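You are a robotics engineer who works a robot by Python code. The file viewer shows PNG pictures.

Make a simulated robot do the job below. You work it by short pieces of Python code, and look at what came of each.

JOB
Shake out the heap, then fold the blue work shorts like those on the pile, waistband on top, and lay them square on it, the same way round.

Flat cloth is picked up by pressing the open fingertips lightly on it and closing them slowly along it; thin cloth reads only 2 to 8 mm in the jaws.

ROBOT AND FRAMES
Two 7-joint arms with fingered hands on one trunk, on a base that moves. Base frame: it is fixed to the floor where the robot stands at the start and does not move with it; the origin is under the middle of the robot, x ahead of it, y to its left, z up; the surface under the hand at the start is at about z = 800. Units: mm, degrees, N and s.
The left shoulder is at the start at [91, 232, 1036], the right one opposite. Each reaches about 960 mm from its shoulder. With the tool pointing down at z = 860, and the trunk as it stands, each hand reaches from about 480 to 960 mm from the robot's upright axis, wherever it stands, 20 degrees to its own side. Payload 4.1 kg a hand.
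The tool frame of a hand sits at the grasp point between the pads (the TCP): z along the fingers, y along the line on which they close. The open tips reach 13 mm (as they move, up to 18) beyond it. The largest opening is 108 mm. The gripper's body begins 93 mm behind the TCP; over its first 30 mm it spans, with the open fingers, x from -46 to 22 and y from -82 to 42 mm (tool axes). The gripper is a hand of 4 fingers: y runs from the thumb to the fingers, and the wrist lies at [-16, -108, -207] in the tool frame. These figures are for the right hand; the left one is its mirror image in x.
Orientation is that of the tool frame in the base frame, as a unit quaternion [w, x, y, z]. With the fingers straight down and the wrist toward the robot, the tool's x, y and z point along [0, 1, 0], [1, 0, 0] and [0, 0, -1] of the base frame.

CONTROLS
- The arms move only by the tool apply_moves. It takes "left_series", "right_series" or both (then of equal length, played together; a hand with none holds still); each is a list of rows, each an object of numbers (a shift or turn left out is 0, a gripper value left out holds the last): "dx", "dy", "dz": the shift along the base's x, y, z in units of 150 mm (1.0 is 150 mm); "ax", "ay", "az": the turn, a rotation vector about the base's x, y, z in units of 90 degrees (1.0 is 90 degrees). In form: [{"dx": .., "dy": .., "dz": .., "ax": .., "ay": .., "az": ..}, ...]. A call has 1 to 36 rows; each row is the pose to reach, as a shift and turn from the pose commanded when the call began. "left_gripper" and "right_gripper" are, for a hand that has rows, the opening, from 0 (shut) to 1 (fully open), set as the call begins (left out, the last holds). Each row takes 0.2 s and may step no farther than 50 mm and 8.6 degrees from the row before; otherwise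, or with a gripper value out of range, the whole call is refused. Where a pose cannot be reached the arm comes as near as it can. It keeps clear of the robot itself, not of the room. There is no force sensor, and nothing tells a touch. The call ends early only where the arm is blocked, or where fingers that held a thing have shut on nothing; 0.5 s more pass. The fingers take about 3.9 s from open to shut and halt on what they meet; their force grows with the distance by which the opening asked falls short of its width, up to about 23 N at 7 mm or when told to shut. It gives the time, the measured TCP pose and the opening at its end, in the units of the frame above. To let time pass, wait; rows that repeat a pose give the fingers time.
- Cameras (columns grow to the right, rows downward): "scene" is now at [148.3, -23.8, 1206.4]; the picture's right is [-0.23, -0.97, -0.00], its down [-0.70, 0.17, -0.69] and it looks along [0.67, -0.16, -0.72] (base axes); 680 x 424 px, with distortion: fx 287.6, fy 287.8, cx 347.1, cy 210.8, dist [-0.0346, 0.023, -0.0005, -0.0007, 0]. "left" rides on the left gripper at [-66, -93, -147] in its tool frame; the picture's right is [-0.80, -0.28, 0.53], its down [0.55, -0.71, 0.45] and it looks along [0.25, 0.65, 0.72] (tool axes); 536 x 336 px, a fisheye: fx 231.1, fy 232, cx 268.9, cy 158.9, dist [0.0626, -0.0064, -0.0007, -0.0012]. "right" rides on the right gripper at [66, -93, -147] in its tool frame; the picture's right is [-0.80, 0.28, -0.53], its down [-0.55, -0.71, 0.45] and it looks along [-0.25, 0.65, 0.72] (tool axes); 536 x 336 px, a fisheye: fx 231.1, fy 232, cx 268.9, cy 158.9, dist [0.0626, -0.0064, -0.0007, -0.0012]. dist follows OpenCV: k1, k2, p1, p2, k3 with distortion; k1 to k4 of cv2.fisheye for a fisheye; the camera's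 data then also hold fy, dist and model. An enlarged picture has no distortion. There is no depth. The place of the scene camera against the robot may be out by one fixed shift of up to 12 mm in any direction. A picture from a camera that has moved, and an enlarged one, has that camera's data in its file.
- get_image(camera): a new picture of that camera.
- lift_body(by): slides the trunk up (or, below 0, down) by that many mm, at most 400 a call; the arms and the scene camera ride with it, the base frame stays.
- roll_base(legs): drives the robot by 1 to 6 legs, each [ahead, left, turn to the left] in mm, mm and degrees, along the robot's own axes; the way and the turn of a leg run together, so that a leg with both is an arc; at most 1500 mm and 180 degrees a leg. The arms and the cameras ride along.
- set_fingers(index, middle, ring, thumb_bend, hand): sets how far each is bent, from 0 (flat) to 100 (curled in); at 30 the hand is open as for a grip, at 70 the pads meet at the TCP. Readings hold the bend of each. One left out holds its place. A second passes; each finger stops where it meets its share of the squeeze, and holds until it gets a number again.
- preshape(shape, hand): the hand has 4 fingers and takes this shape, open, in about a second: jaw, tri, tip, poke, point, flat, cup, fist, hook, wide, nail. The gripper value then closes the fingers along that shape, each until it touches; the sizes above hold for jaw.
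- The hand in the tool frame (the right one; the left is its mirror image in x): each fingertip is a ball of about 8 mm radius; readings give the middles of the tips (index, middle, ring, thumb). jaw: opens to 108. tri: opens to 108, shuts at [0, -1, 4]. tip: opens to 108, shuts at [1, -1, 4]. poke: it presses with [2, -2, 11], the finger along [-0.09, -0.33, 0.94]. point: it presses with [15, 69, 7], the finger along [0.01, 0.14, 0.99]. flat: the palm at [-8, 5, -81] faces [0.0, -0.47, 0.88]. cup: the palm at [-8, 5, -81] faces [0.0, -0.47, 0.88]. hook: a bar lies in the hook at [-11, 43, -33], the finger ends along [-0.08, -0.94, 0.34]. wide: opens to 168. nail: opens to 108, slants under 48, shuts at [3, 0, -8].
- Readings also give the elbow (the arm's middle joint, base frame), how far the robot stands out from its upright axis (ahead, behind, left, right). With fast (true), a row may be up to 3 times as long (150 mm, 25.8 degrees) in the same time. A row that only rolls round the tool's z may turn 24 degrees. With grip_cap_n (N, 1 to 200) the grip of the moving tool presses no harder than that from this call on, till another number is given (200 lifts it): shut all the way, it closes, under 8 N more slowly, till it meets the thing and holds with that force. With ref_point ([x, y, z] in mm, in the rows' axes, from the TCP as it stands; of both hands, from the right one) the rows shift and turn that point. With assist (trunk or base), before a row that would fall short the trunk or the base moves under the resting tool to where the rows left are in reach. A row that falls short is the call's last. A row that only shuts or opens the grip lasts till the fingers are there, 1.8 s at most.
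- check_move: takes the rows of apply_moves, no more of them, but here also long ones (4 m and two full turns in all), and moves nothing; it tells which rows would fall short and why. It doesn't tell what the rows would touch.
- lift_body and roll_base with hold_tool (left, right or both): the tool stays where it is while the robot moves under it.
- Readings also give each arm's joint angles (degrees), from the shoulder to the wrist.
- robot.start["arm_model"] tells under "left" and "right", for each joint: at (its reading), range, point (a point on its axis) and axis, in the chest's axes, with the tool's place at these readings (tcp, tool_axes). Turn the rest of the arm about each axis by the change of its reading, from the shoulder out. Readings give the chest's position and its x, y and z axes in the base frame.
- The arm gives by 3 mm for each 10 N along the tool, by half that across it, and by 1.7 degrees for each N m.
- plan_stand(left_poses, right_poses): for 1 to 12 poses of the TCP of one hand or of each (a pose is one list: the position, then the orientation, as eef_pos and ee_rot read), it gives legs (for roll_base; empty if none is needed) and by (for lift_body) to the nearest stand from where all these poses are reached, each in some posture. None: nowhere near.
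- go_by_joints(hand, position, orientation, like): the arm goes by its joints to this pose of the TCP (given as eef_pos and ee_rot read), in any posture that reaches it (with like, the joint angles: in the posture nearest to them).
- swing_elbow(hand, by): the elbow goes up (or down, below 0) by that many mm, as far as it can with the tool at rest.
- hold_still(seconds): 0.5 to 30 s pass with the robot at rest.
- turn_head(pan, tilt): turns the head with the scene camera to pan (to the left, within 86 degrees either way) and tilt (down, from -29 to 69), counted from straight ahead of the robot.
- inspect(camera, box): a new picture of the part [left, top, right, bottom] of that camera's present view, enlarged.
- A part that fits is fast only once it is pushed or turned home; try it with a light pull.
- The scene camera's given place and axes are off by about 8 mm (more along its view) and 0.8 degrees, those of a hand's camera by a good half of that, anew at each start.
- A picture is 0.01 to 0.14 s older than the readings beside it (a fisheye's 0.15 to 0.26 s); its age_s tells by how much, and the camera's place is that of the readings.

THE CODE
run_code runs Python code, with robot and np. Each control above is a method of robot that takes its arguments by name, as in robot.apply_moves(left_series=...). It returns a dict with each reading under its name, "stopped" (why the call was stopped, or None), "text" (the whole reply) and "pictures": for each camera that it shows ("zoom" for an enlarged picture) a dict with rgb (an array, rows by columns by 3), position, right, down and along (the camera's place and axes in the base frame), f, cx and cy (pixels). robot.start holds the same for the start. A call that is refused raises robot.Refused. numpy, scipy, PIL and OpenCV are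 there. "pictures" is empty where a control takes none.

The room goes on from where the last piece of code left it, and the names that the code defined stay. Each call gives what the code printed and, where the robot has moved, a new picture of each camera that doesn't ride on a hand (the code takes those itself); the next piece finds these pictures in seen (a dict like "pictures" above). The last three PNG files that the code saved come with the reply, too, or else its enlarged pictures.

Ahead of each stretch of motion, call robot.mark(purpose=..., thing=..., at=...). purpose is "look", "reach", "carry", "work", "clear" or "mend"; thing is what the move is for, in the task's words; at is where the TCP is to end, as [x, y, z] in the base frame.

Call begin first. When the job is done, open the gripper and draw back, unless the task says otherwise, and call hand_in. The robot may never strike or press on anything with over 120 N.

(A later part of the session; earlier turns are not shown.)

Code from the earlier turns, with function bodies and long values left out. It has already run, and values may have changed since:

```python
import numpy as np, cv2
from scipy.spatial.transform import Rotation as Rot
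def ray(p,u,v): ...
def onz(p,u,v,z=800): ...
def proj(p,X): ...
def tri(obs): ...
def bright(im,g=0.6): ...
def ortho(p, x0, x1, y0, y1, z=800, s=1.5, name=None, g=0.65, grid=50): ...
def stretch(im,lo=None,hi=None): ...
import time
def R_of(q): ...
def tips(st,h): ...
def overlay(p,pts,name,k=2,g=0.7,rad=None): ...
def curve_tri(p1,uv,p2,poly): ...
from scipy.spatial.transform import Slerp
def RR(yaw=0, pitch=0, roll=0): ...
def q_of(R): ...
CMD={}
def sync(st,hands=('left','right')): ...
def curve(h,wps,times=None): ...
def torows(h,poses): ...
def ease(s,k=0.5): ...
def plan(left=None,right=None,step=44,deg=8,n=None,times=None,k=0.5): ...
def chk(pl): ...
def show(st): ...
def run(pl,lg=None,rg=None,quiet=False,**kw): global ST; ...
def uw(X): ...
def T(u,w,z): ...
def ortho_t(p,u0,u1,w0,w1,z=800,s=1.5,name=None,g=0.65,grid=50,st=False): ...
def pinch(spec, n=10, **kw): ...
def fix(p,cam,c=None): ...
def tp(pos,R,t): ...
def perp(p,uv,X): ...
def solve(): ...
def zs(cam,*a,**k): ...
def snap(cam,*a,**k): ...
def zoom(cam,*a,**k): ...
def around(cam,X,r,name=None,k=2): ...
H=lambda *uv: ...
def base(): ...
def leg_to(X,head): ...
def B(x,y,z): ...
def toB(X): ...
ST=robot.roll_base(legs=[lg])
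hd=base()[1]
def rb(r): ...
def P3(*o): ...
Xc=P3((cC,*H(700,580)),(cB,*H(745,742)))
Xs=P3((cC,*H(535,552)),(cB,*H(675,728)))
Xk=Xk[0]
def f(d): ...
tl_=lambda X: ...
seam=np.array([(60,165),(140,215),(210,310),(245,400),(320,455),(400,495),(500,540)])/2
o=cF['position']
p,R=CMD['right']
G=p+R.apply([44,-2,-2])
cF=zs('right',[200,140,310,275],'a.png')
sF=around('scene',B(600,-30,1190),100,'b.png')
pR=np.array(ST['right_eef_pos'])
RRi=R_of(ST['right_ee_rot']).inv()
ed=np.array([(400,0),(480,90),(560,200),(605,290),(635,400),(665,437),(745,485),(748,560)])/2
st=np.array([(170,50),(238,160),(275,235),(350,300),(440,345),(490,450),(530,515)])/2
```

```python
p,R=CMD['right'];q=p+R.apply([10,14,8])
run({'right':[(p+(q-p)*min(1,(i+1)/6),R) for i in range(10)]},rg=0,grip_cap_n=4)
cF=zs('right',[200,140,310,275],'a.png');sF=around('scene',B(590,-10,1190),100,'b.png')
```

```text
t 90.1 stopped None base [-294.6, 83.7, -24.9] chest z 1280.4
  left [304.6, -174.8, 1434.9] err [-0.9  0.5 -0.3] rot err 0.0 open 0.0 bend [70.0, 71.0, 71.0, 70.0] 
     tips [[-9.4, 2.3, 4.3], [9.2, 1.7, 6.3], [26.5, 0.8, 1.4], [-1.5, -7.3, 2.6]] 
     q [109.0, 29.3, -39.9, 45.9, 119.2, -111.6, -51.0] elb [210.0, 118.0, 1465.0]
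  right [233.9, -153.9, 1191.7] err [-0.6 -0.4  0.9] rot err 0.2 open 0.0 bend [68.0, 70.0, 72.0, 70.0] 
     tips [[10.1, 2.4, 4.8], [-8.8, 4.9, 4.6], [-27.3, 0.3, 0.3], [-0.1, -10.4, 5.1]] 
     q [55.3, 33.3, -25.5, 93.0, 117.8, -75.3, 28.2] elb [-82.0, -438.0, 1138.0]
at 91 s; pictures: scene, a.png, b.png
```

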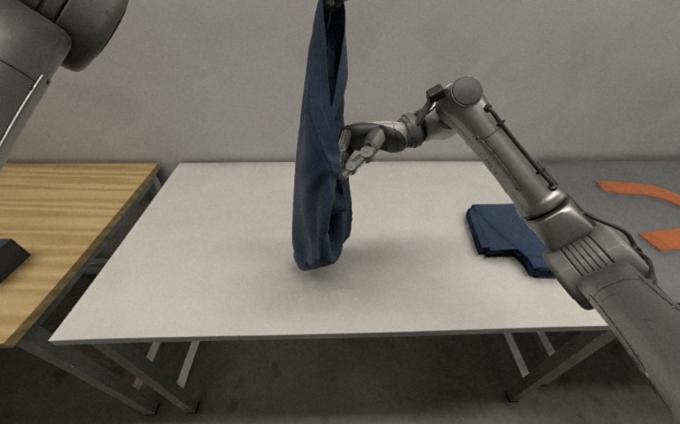

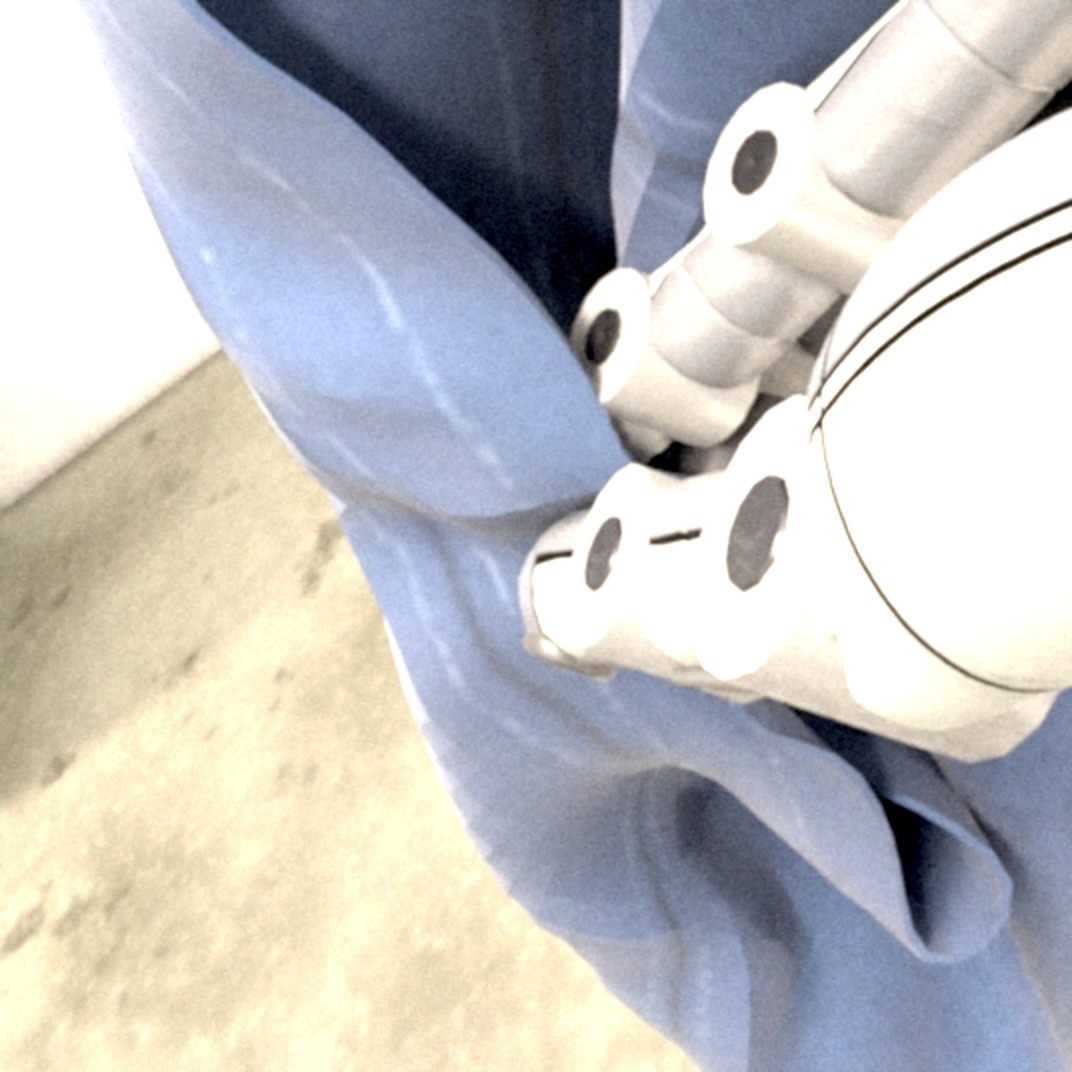

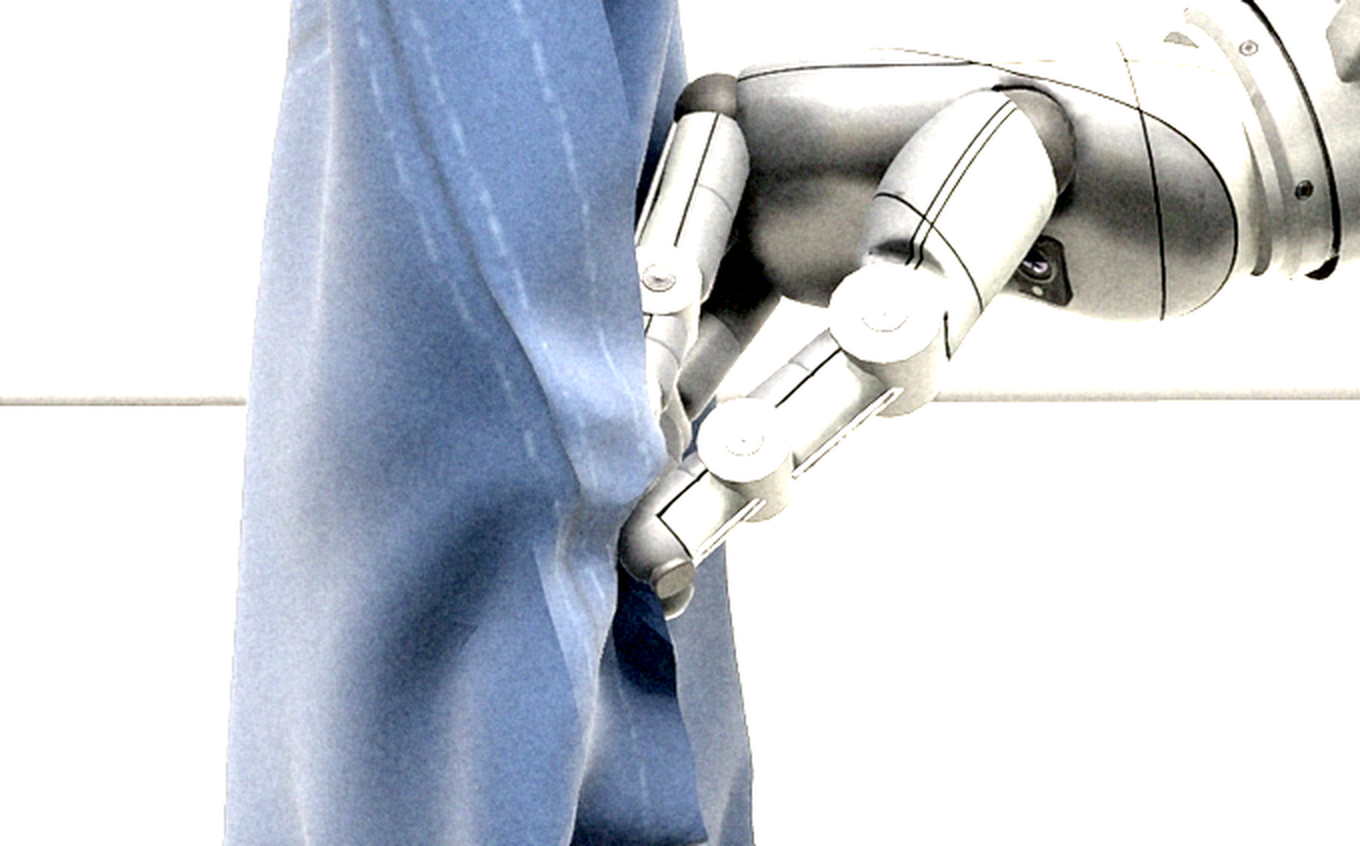

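```python
def slerp_v(a,b,t):
    na,nb=np.linalg.norm(a),np.linalg.norm(b);a=a/na;b=b/nb;w=np.arccos(np.clip(a@b,-1,1))
    return (np.sin((1-t)*w)*a+np.sin(t*w)*b)/np.sin(w)*((1-t)*na+t*nb)
pl0,Rl0=CMD['left'];pr0,Rr0=CMD['right']
pl1=B(560,123,1390);pr1=B(560,-123,1390);Rl1=RR(hd);Rr1=RR(hd,0,-5)
sl=Slerp([0,1],Rot.concatenate([Rl0,Rl1]));sr=Slerp([0,1],Rot.concatenate([Rr0,Rr1]))
N=20;L=[(pl0,Rl0)]*2;Rr=[(pr0,Rr0)]*2
for i in range(N):
    t=ease((i+1)/N,0.4);a=pl0+(pl1-pl0)*t;v=slerp_v(pr0-pl0,pr1-pl1,t)*(1-0.05*np.sin(np.pi*t))
    L.append((a,sl(t)));Rr.append((a+v,sr(t)))
pl={'left':L,'right':Rr};chk(pl)
robot.mark(purpose='carry',thing='blue work shorts, by the waistband',at=pr1.round().tolist())
run(pl,rg=0,grip_cap_n=200)
s=zs('scene',[200,0,500,330],'a.png');c=snap('right','b.png',g=0.55)
```

```text
22 rows: every row is in reach
left fingertips at the last pose, as now bent (base frame): [[262.0, -50.0, 1386.0], [270.0, -32.0, 1384.0], [277.0, -16.0, 1389.0], [258.0, -38.0, 1387.0]]
right fingertips at the last pose, as now bent (base frame): [[169.0, -257.0, 1384.0], [162.0, -274.0, 1387.0], [150.0, -288.0, 1393.0], [151.0, -259.0, 1385.0]]
t 97.3 stopped None base [-294.6, 83.7, -24.9] chest z 1280.9
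  left [265.0, -40.0, 1389.6] err [-0.1  0.5 -0.4] rot err 0.4 open 0.0 bend [70.0, 71.0, 71.0, 70.0] 
     tips [[-9.8, 3.2, 4.4], [9.9, 0.6, 4.9], [26.5, 0.8, 1.4], [-1.5, -7.3, 2.6]] 
     q [109.7, 65.3, -62.5, 121.8, 91.0, -94.7, 81.3] elb [211.0, 347.0, 1490.0]
  right [160.9, -263.4, 1390.2] err [-0.7  0.2  0.2] rot err 0.3 open 0.0 bend [67.0, 71.0, 72.0, 70.0] 
     tips [[10.2, 6.1, 5.4], [-11.4, 1.2, 4.1], [-27.3, 0.3, 0.3], [0.7, -6.2, 3.5]] 
     q [106.2, 60.1, -56.7, 120.7, 88.2, -104.1, 80.4] elb [-137.0, -468.0, 1475.0]
at 98 s; pictures: scene, a.png, b.png
```

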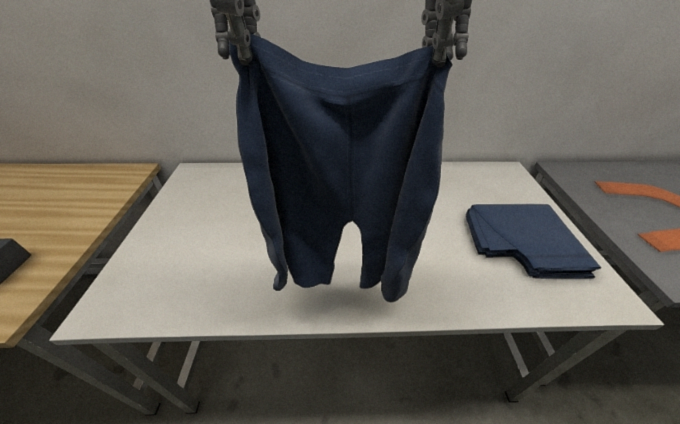

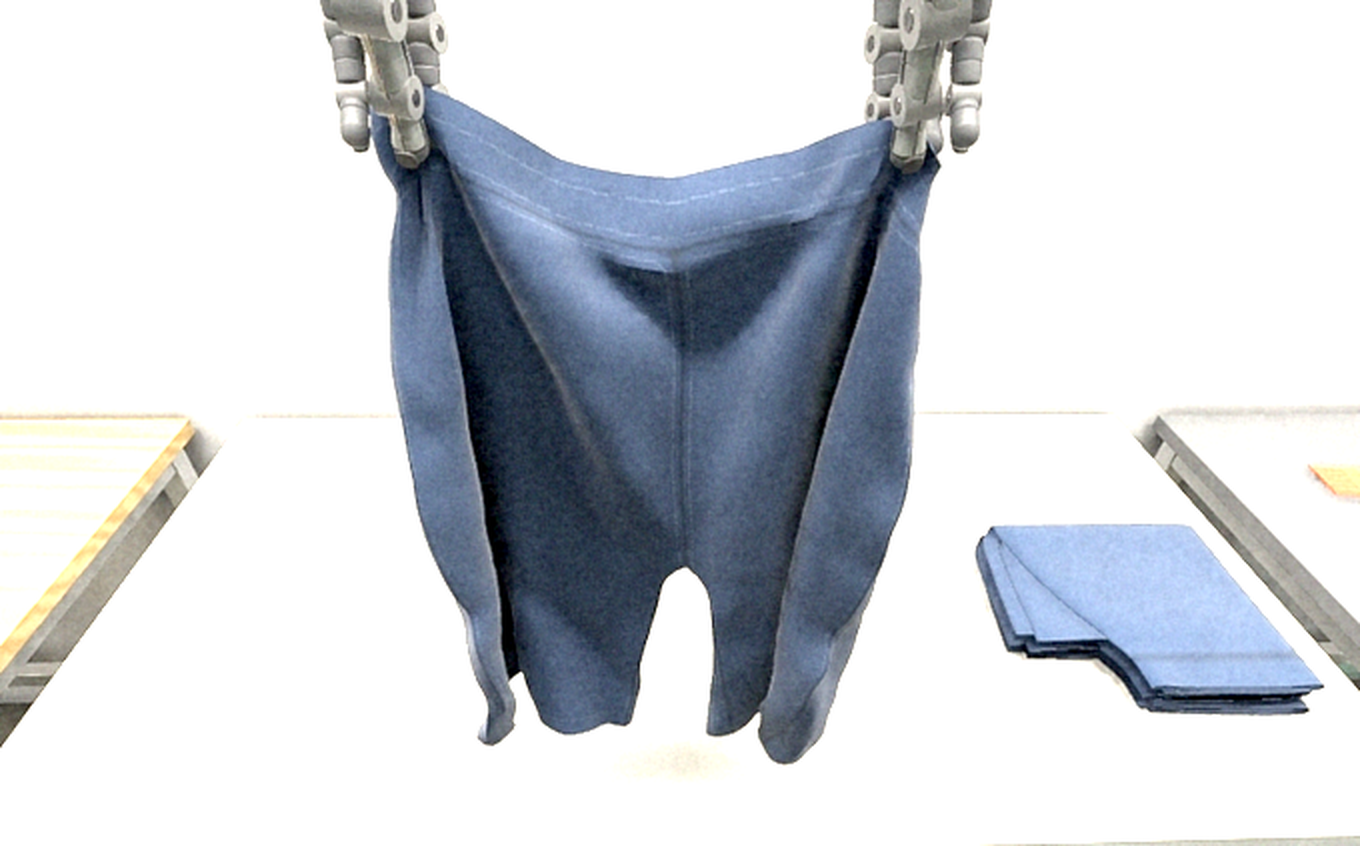

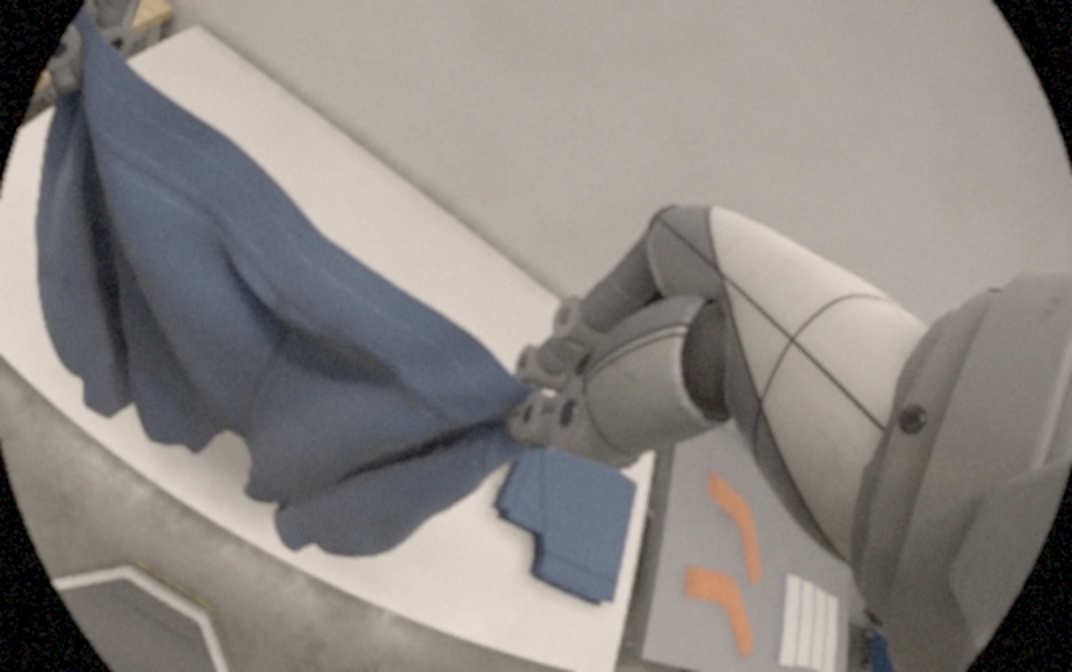

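```python
sW=s
a=zs('scene',[205,15,290,110],'a.png');b=zs('scene',[395,15,480,110],'b.png')
def onplane(p,u,v,x):  # plane at robot-frame x
    o=toB(p['position']);d=toB(p['position']+ray(p,u,v))-o
    return o+d*(x-o[0])/d[0]
pts=[onplane(sW,*H(*uv),562) for uv in [(412,160),(460,165),(540,215),(600,240),(675,250),(760,232),(820,205),(870,185),(908,160)]]
print(np.round(pts).tolist(),np.cumsum(np.linalg.norm(np.diff(pts,axis=0),axis=1)).round())
print('crotch',onplane(sW,*H(686,566),562).round(),'hem',onplane(sW,*H(630,722),562).round())
```

```text
[[562.0, 126.0, 1377.0], [562.0, 102.0, 1375.0], [562.0, 64.0, 1351.0], [562.0, 32.0, 1339.0], [562.0, -9.0, 1334.0], [562.0, -55.0, 1344.0], [562.0, -86.0, 1359.0], [562.0, -110.0, 1369.0], [562.0, -127.0, 1381.0]] [ 24.  70. 103. 145. 192. 226. 253. 274.]
crotch [ 562.  -22. 1092.] hem [562.  26. 882.]
at 100 s; pictures: a.png, b.png
```

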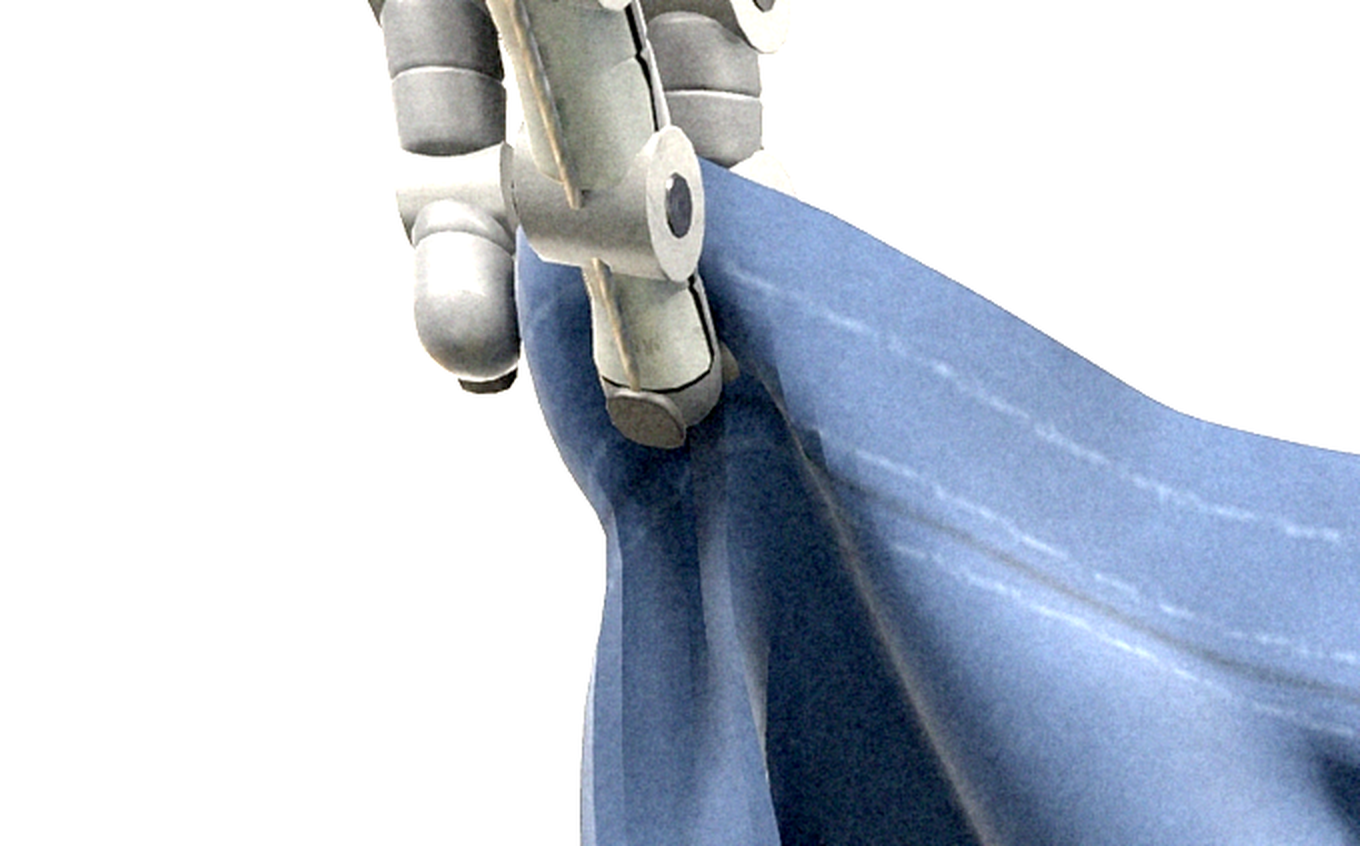

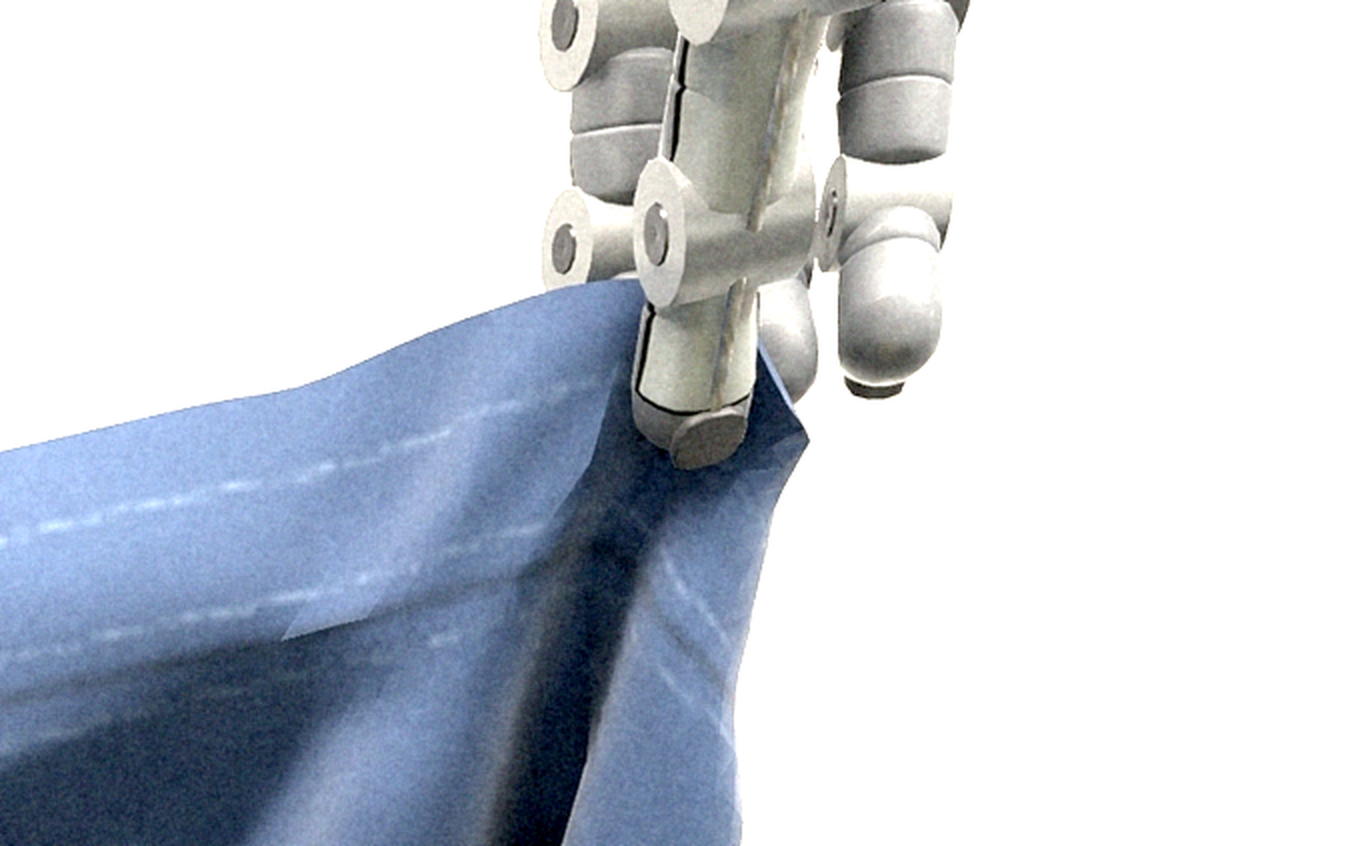

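```python
def both(x,z,half,pitch=0,y0=0,yawL=0,yawR=0):
    return (B(x,y0+half,z),RR(hd+yawL,pitch,0)),(B(x,y0-half,z),RR(hd+yawR,pitch,0))
robot.mark(purpose='work',thing='shake out the shorts',at=B(580,-135,1390).round().tolist())
l,r_=both(580,1390,135)
run(plan(left=[l],right=[r_],n=3),quiet=True)
seq=[]
for i in range(3): seq+=[(610,1480,14)]*2+[(565,1352,-4)]*2
seq+=[(580,1380,0),(580,1390,0),(580,1390,0)]
pl={'left':[both(x,z,134,p)[0] for x,z,p in seq],'right':[both(x,z,134,p)[1] for x,z,p in seq]}
r=chk(pl)
if 'every row is in reach' in r['text']:
    run(pl,fast=True)
    time.sleep(1.5)
    s=zs('scene',[200,0,500,330],'a.png');c=snap('right','b.png',g=0.55);l=snap('left','c.png',g=0.55)
```

```text
15 rows: every row is in reach
left fingertips at the last pose, as now bent (base frame): [[286.0, -49.0, 1385.0], [292.0, -30.0, 1385.0], [299.0, -14.0, 1389.0], [280.0, -36.0, 1387.0]]
right fingertips at the last pose, as now bent (base frame): [[183.0, -275.0, 1385.0], [172.0, -293.0, 1386.0], [163.0, -306.0, 1390.0], [170.0, -279.0, 1386.0]]
t 106.2 stopped None base [-294.6, 83.7, -24.9] chest z 1281.2
  left [287.9, -38.8, 1389.7] err [-0.   0.2 -0.3] rot err 0.2 open 0.0 bend [70.0, 71.0, 71.0, 70.0] 
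     tips [[-9.8, 3.2, 4.4], [9.9, 0.6, 4.9], [27.4, 0.8, 0.3], [-1.5, -7.3, 2.6]] 
     q [108.1, 65.2, -62.5, 119.0, 89.1, -94.3, 78.3] elb [215.0, 347.0, 1483.0]
  right [175.2, -282.0, 1389.9] err [ 0.1  0.  -0.1] rot err 0.3 open 0.0 bend [68.0, 71.0, 72.0, 70.0] 
     tips [[10.2, 5.1, 5.2], [-11.4, 1.2, 4.1], [-27.3, 0.3, 0.3], [0.6, -5.1, 4.1]] 
     q [105.5, 63.4, -58.8, 118.9, 87.8, -97.2, 78.7] elb [-155.0, -480.0, 1472.1]
at 109 s; pictures: scene, a.png, b.png, c.png
```

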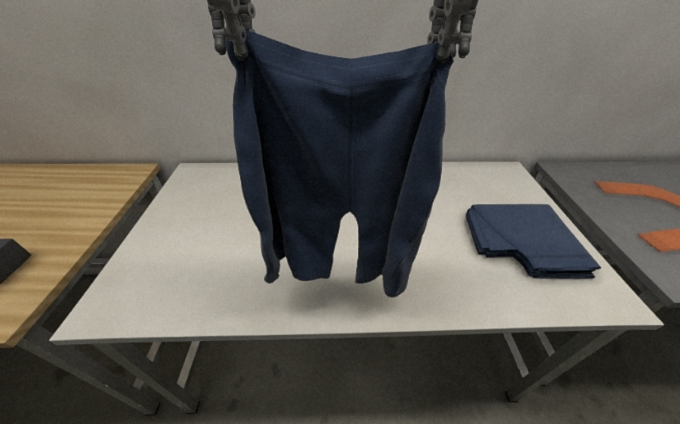

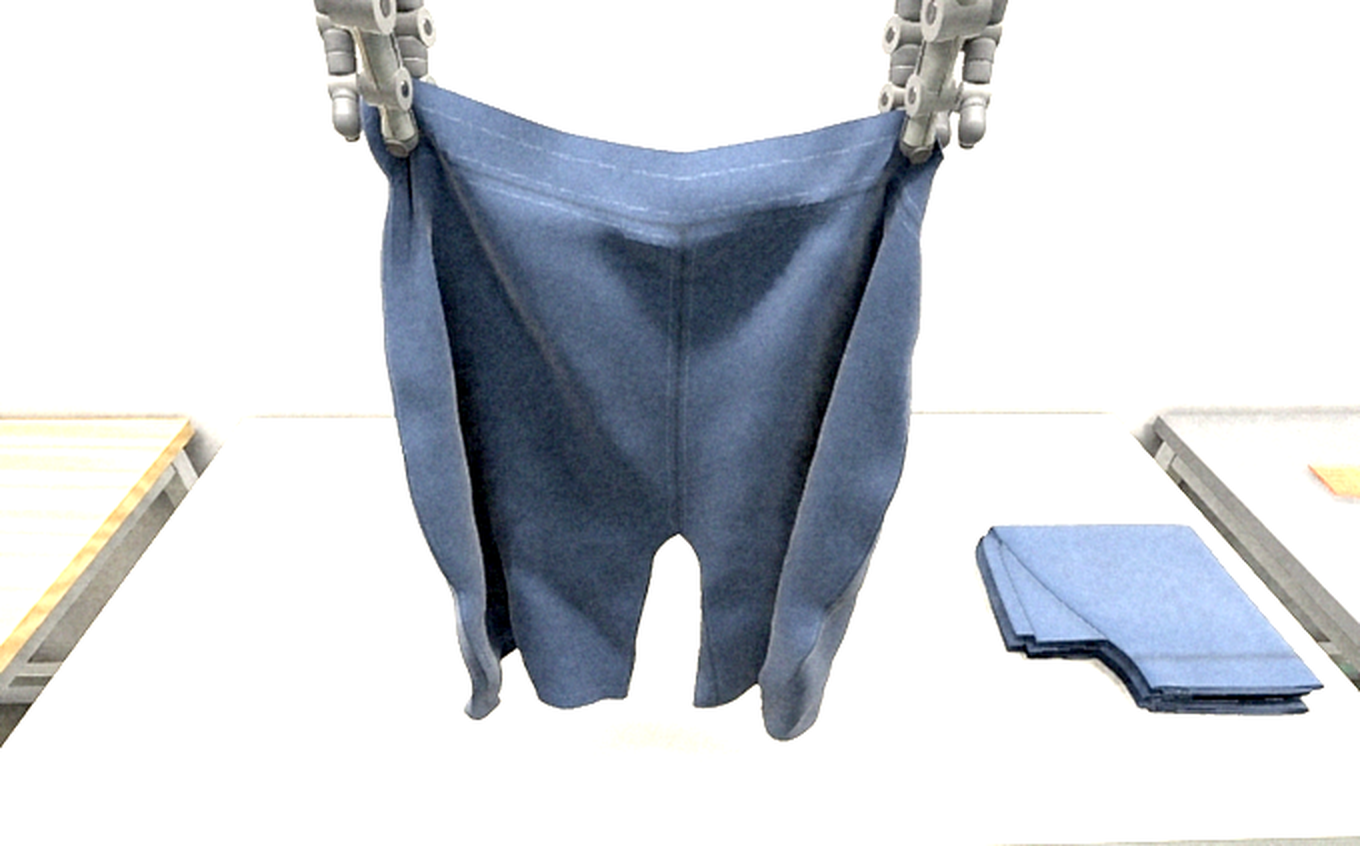

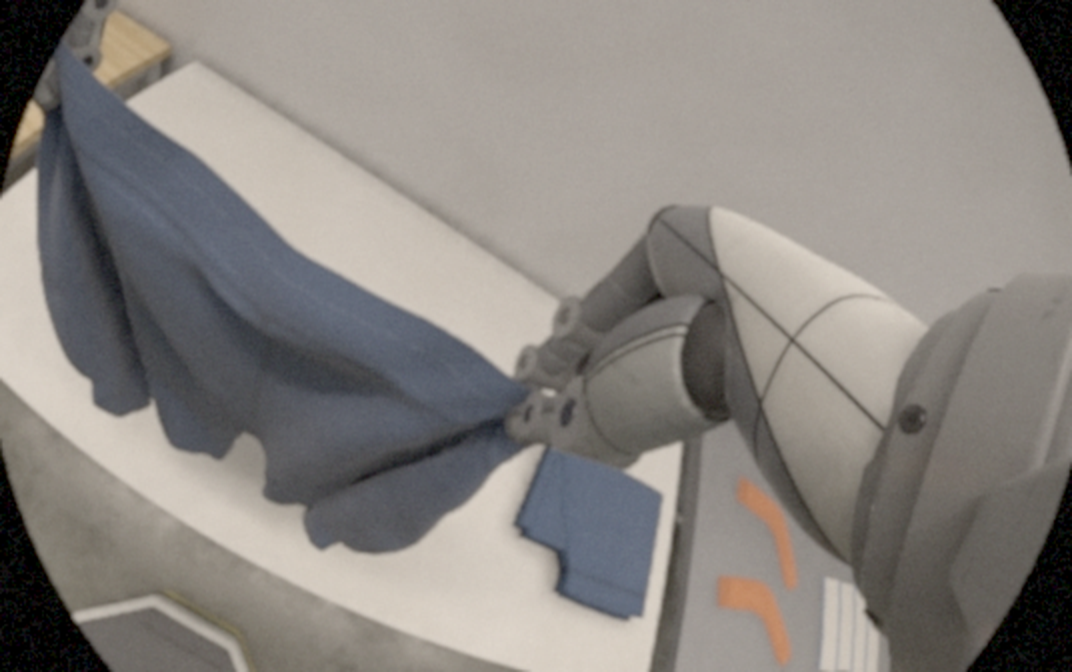

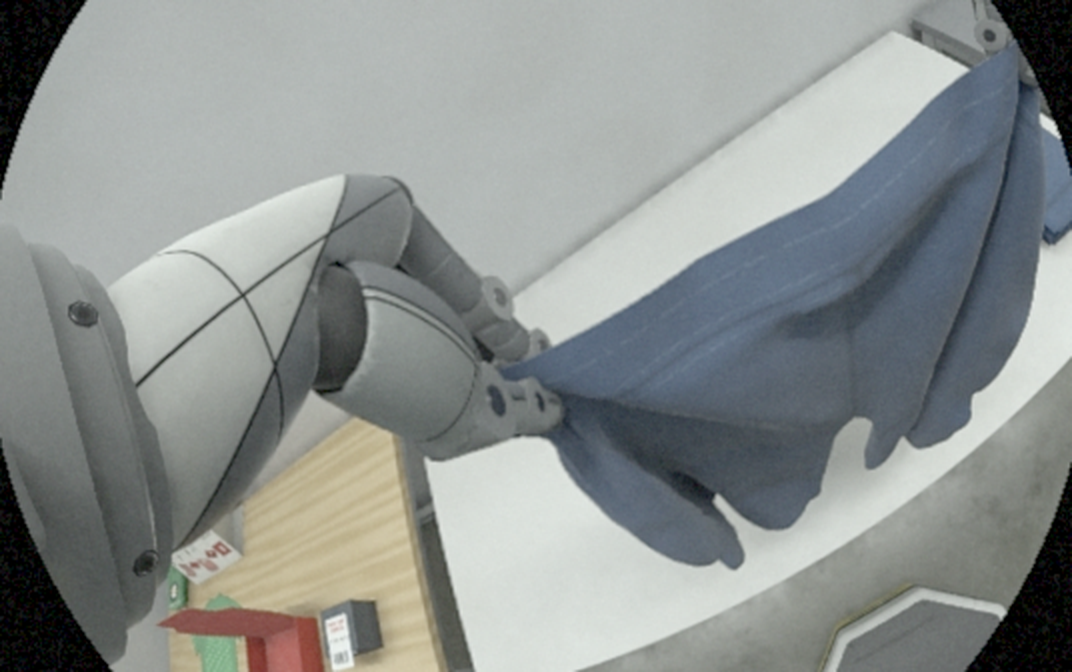

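```python
print('edge u',[uw(onz(fix(seen['scene'],'scene'),u,v)) for u,v in [(51,340),(350,333),(662,324)]])
robot.mark(purpose='carry',thing='blue work shorts, to lay them flat',at=T(130,-47,1120).round().tolist())
ST=robot.roll_base(legs=[[-150,0,0]]);sync(ST);print(uw(base()[0]),uw(CMD['left'][0]))
ST=robot.lift_body(by=-230);sync(ST);hd=base()[1]
l1,r1=both(575,960,141,-5);l2,r2=both(625,858,142,-12,yawL=-8);l3,r3=both(740,838,142,-12,yawL=-12)
pl=plan(left=[l1,l2,l3],right=[r1,r2,r3],step=36)
r=chk(pl)
s=snap('scene','a.png',g=0.6)
```

```text
edge u [array([151.7, 629.7, 800. ]), array([170.2, -71.1, 800. ]), array([ 194.5, -861.5,  800. ])]
[-444.7  -48.1    0. ] [ 130.1   83.5 1389.4]
18 rows: every row is in reach
left fingertips at the last pose, as now bent (base frame): [[302.0, -51.0, 832.0], [312.0, -34.0, 833.0], [324.0, -21.0, 838.0], [300.0, -38.0, 836.0]]
right fingertips at the last pose, as now bent (base frame): [[194.0, -292.0, 832.0], [183.0, -310.0, 833.0], [175.0, -324.0, 838.0], [182.0, -296.0, 835.0]]
at 114 s; pictures: scene, a.png
```

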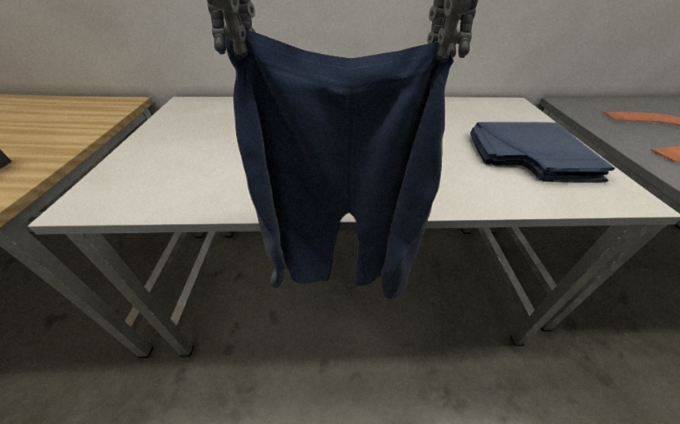

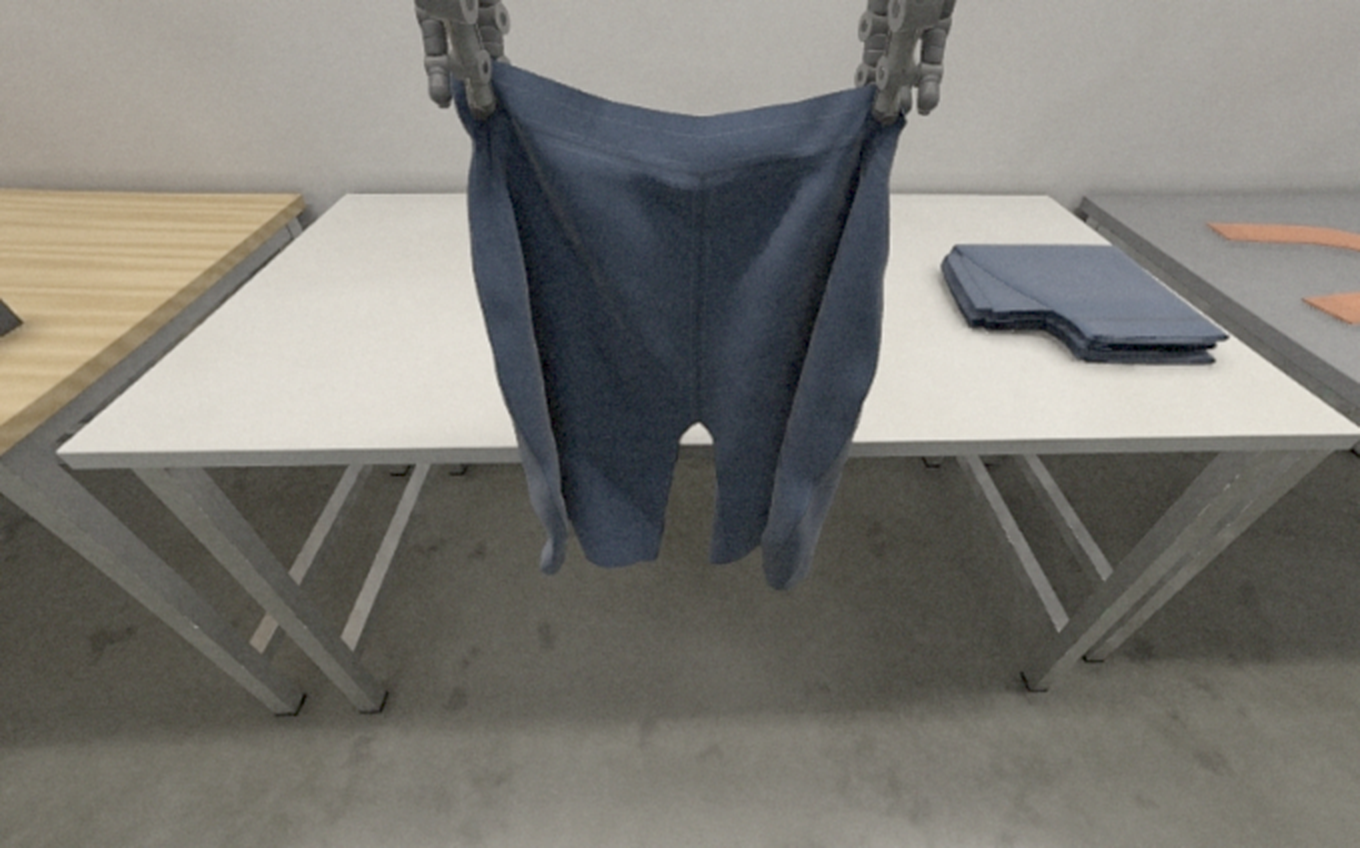

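```python
SC3=s
robot.mark(purpose='work',thing='draw the shorts flat over the table edge',at=r3[0].round().tolist())
run(pl)
s=snap('scene','a.png',g=0.55);c=snap('right','b.png',g=0.55);l=snap('left','c.png',g=0.55)
```

```text
t 118.5 stopped None base [-423.9, 142.0, -25.0] chest z 1048.3
  left [306.5, -41.9, 836.2] err [-0.3  0.1 -1.8] rot err 0.3 open 0.0 bend [69.0, 71.0, 71.0, 70.0] 
     tips [[-9.8, 3.2, 4.4], [10.4, 2.0, 4.9], [27.4, 0.8, 0.3], [-1.9, -5.9, 3.5]] 
     q [82.4, 48.4, -78.2, 91.8, 72.3, -67.1, 53.0] elb [137.0, 331.0, 1081.0]
  right [186.4, -299.8, 836.5] err [-0.4 -0.4 -1.5] rot err 0.4 open 0.0 bend [67.0, 71.0, 72.0, 70.0] 
     tips [[10.2, 5.1, 5.2], [-11.4, 1.2, 4.1], [-27.3, 0.3, 0.3], [2.0, -5.2, 5.0]] 
     q [81.0, 46.6, -75.8, 91.9, 67.9, -73.7, 65.6] elb [-203.0, -406.0, 1070.0]
at 120 s; pictures: scene, a.png, b.png, c.png
```

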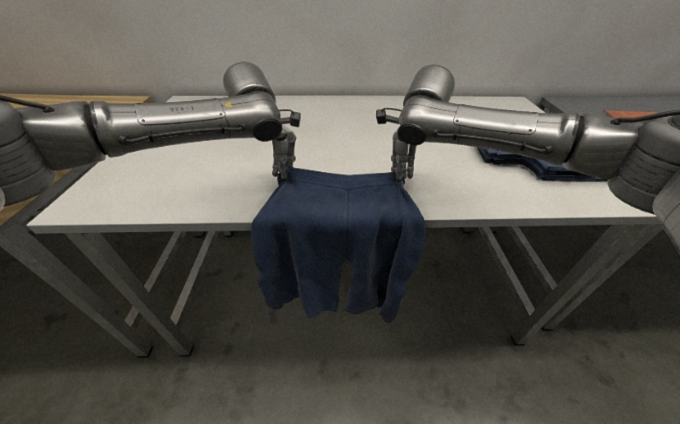

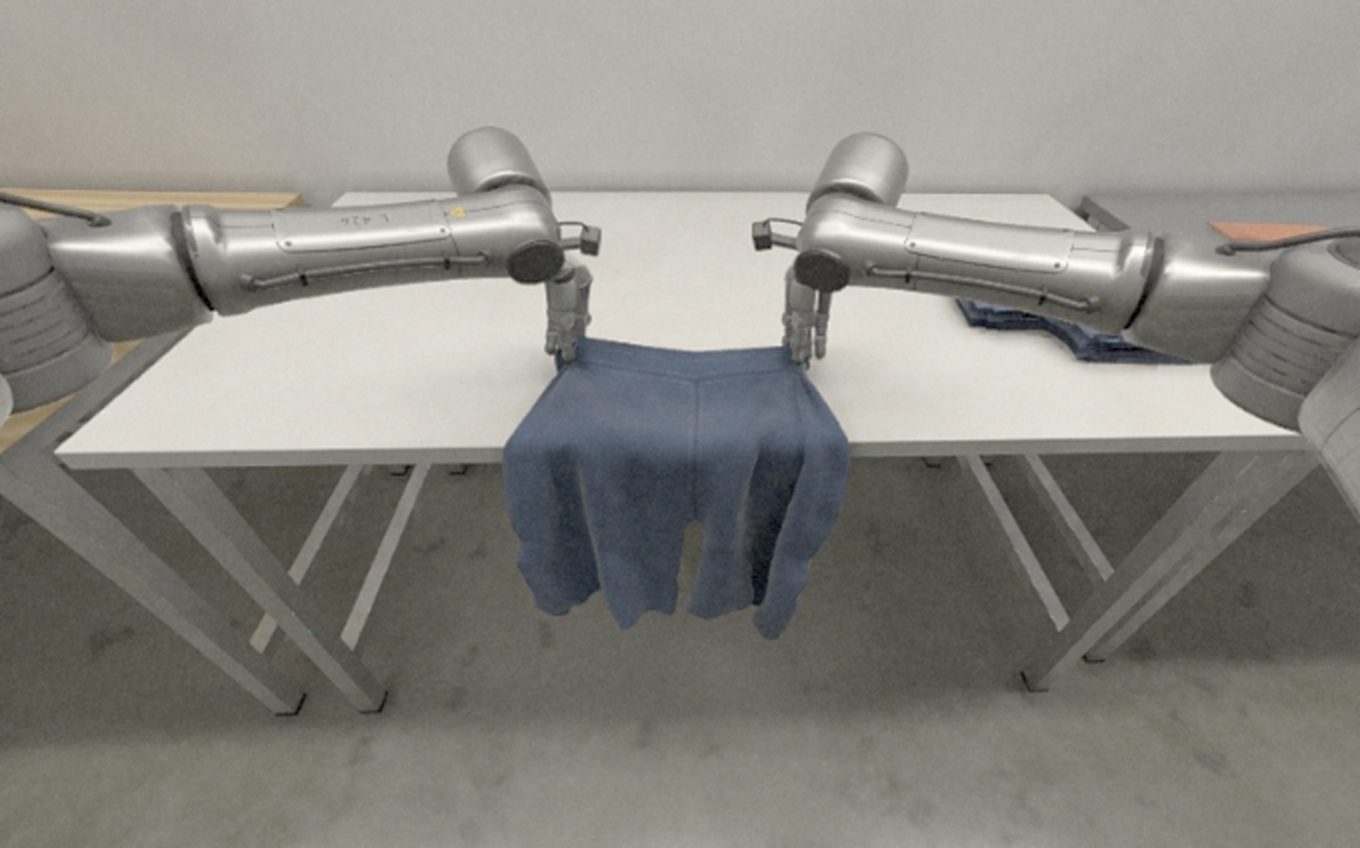

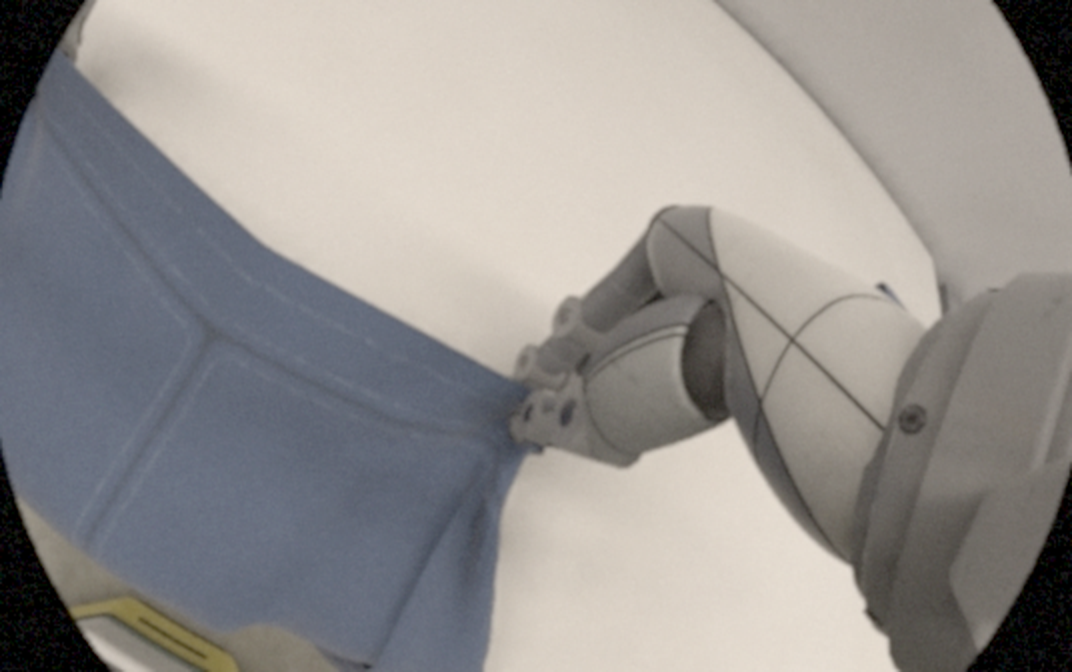

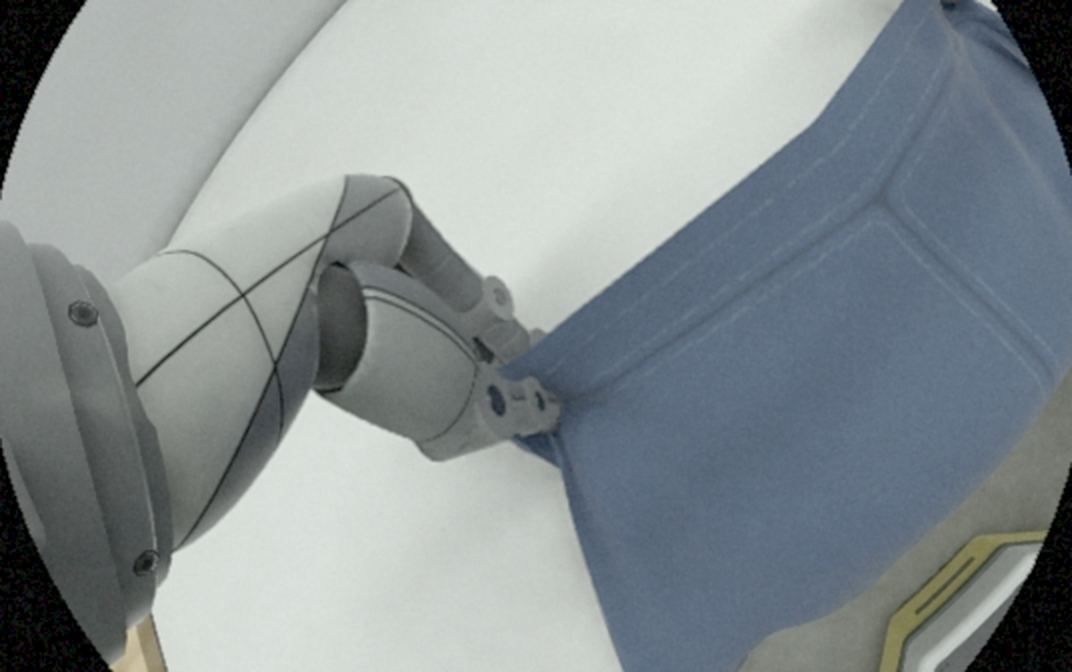

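```python
a=zs('scene',[235,160,345,325],'a.png');b=zs('scene',[345,160,445,325],'b.png');c=zs('right',[170,180,290,336],'c.png')
print([toB(onz(s,u/2,v/2,805)).round() for u,v in [(505,445),(850,438),(697,440)]])
```

```text
[array([601., 197., 805.]), array([ 617., -188.,  805.]), array([612., -15., 805.])]
at 124 s; pictures: a.png, b.png, c.png
```

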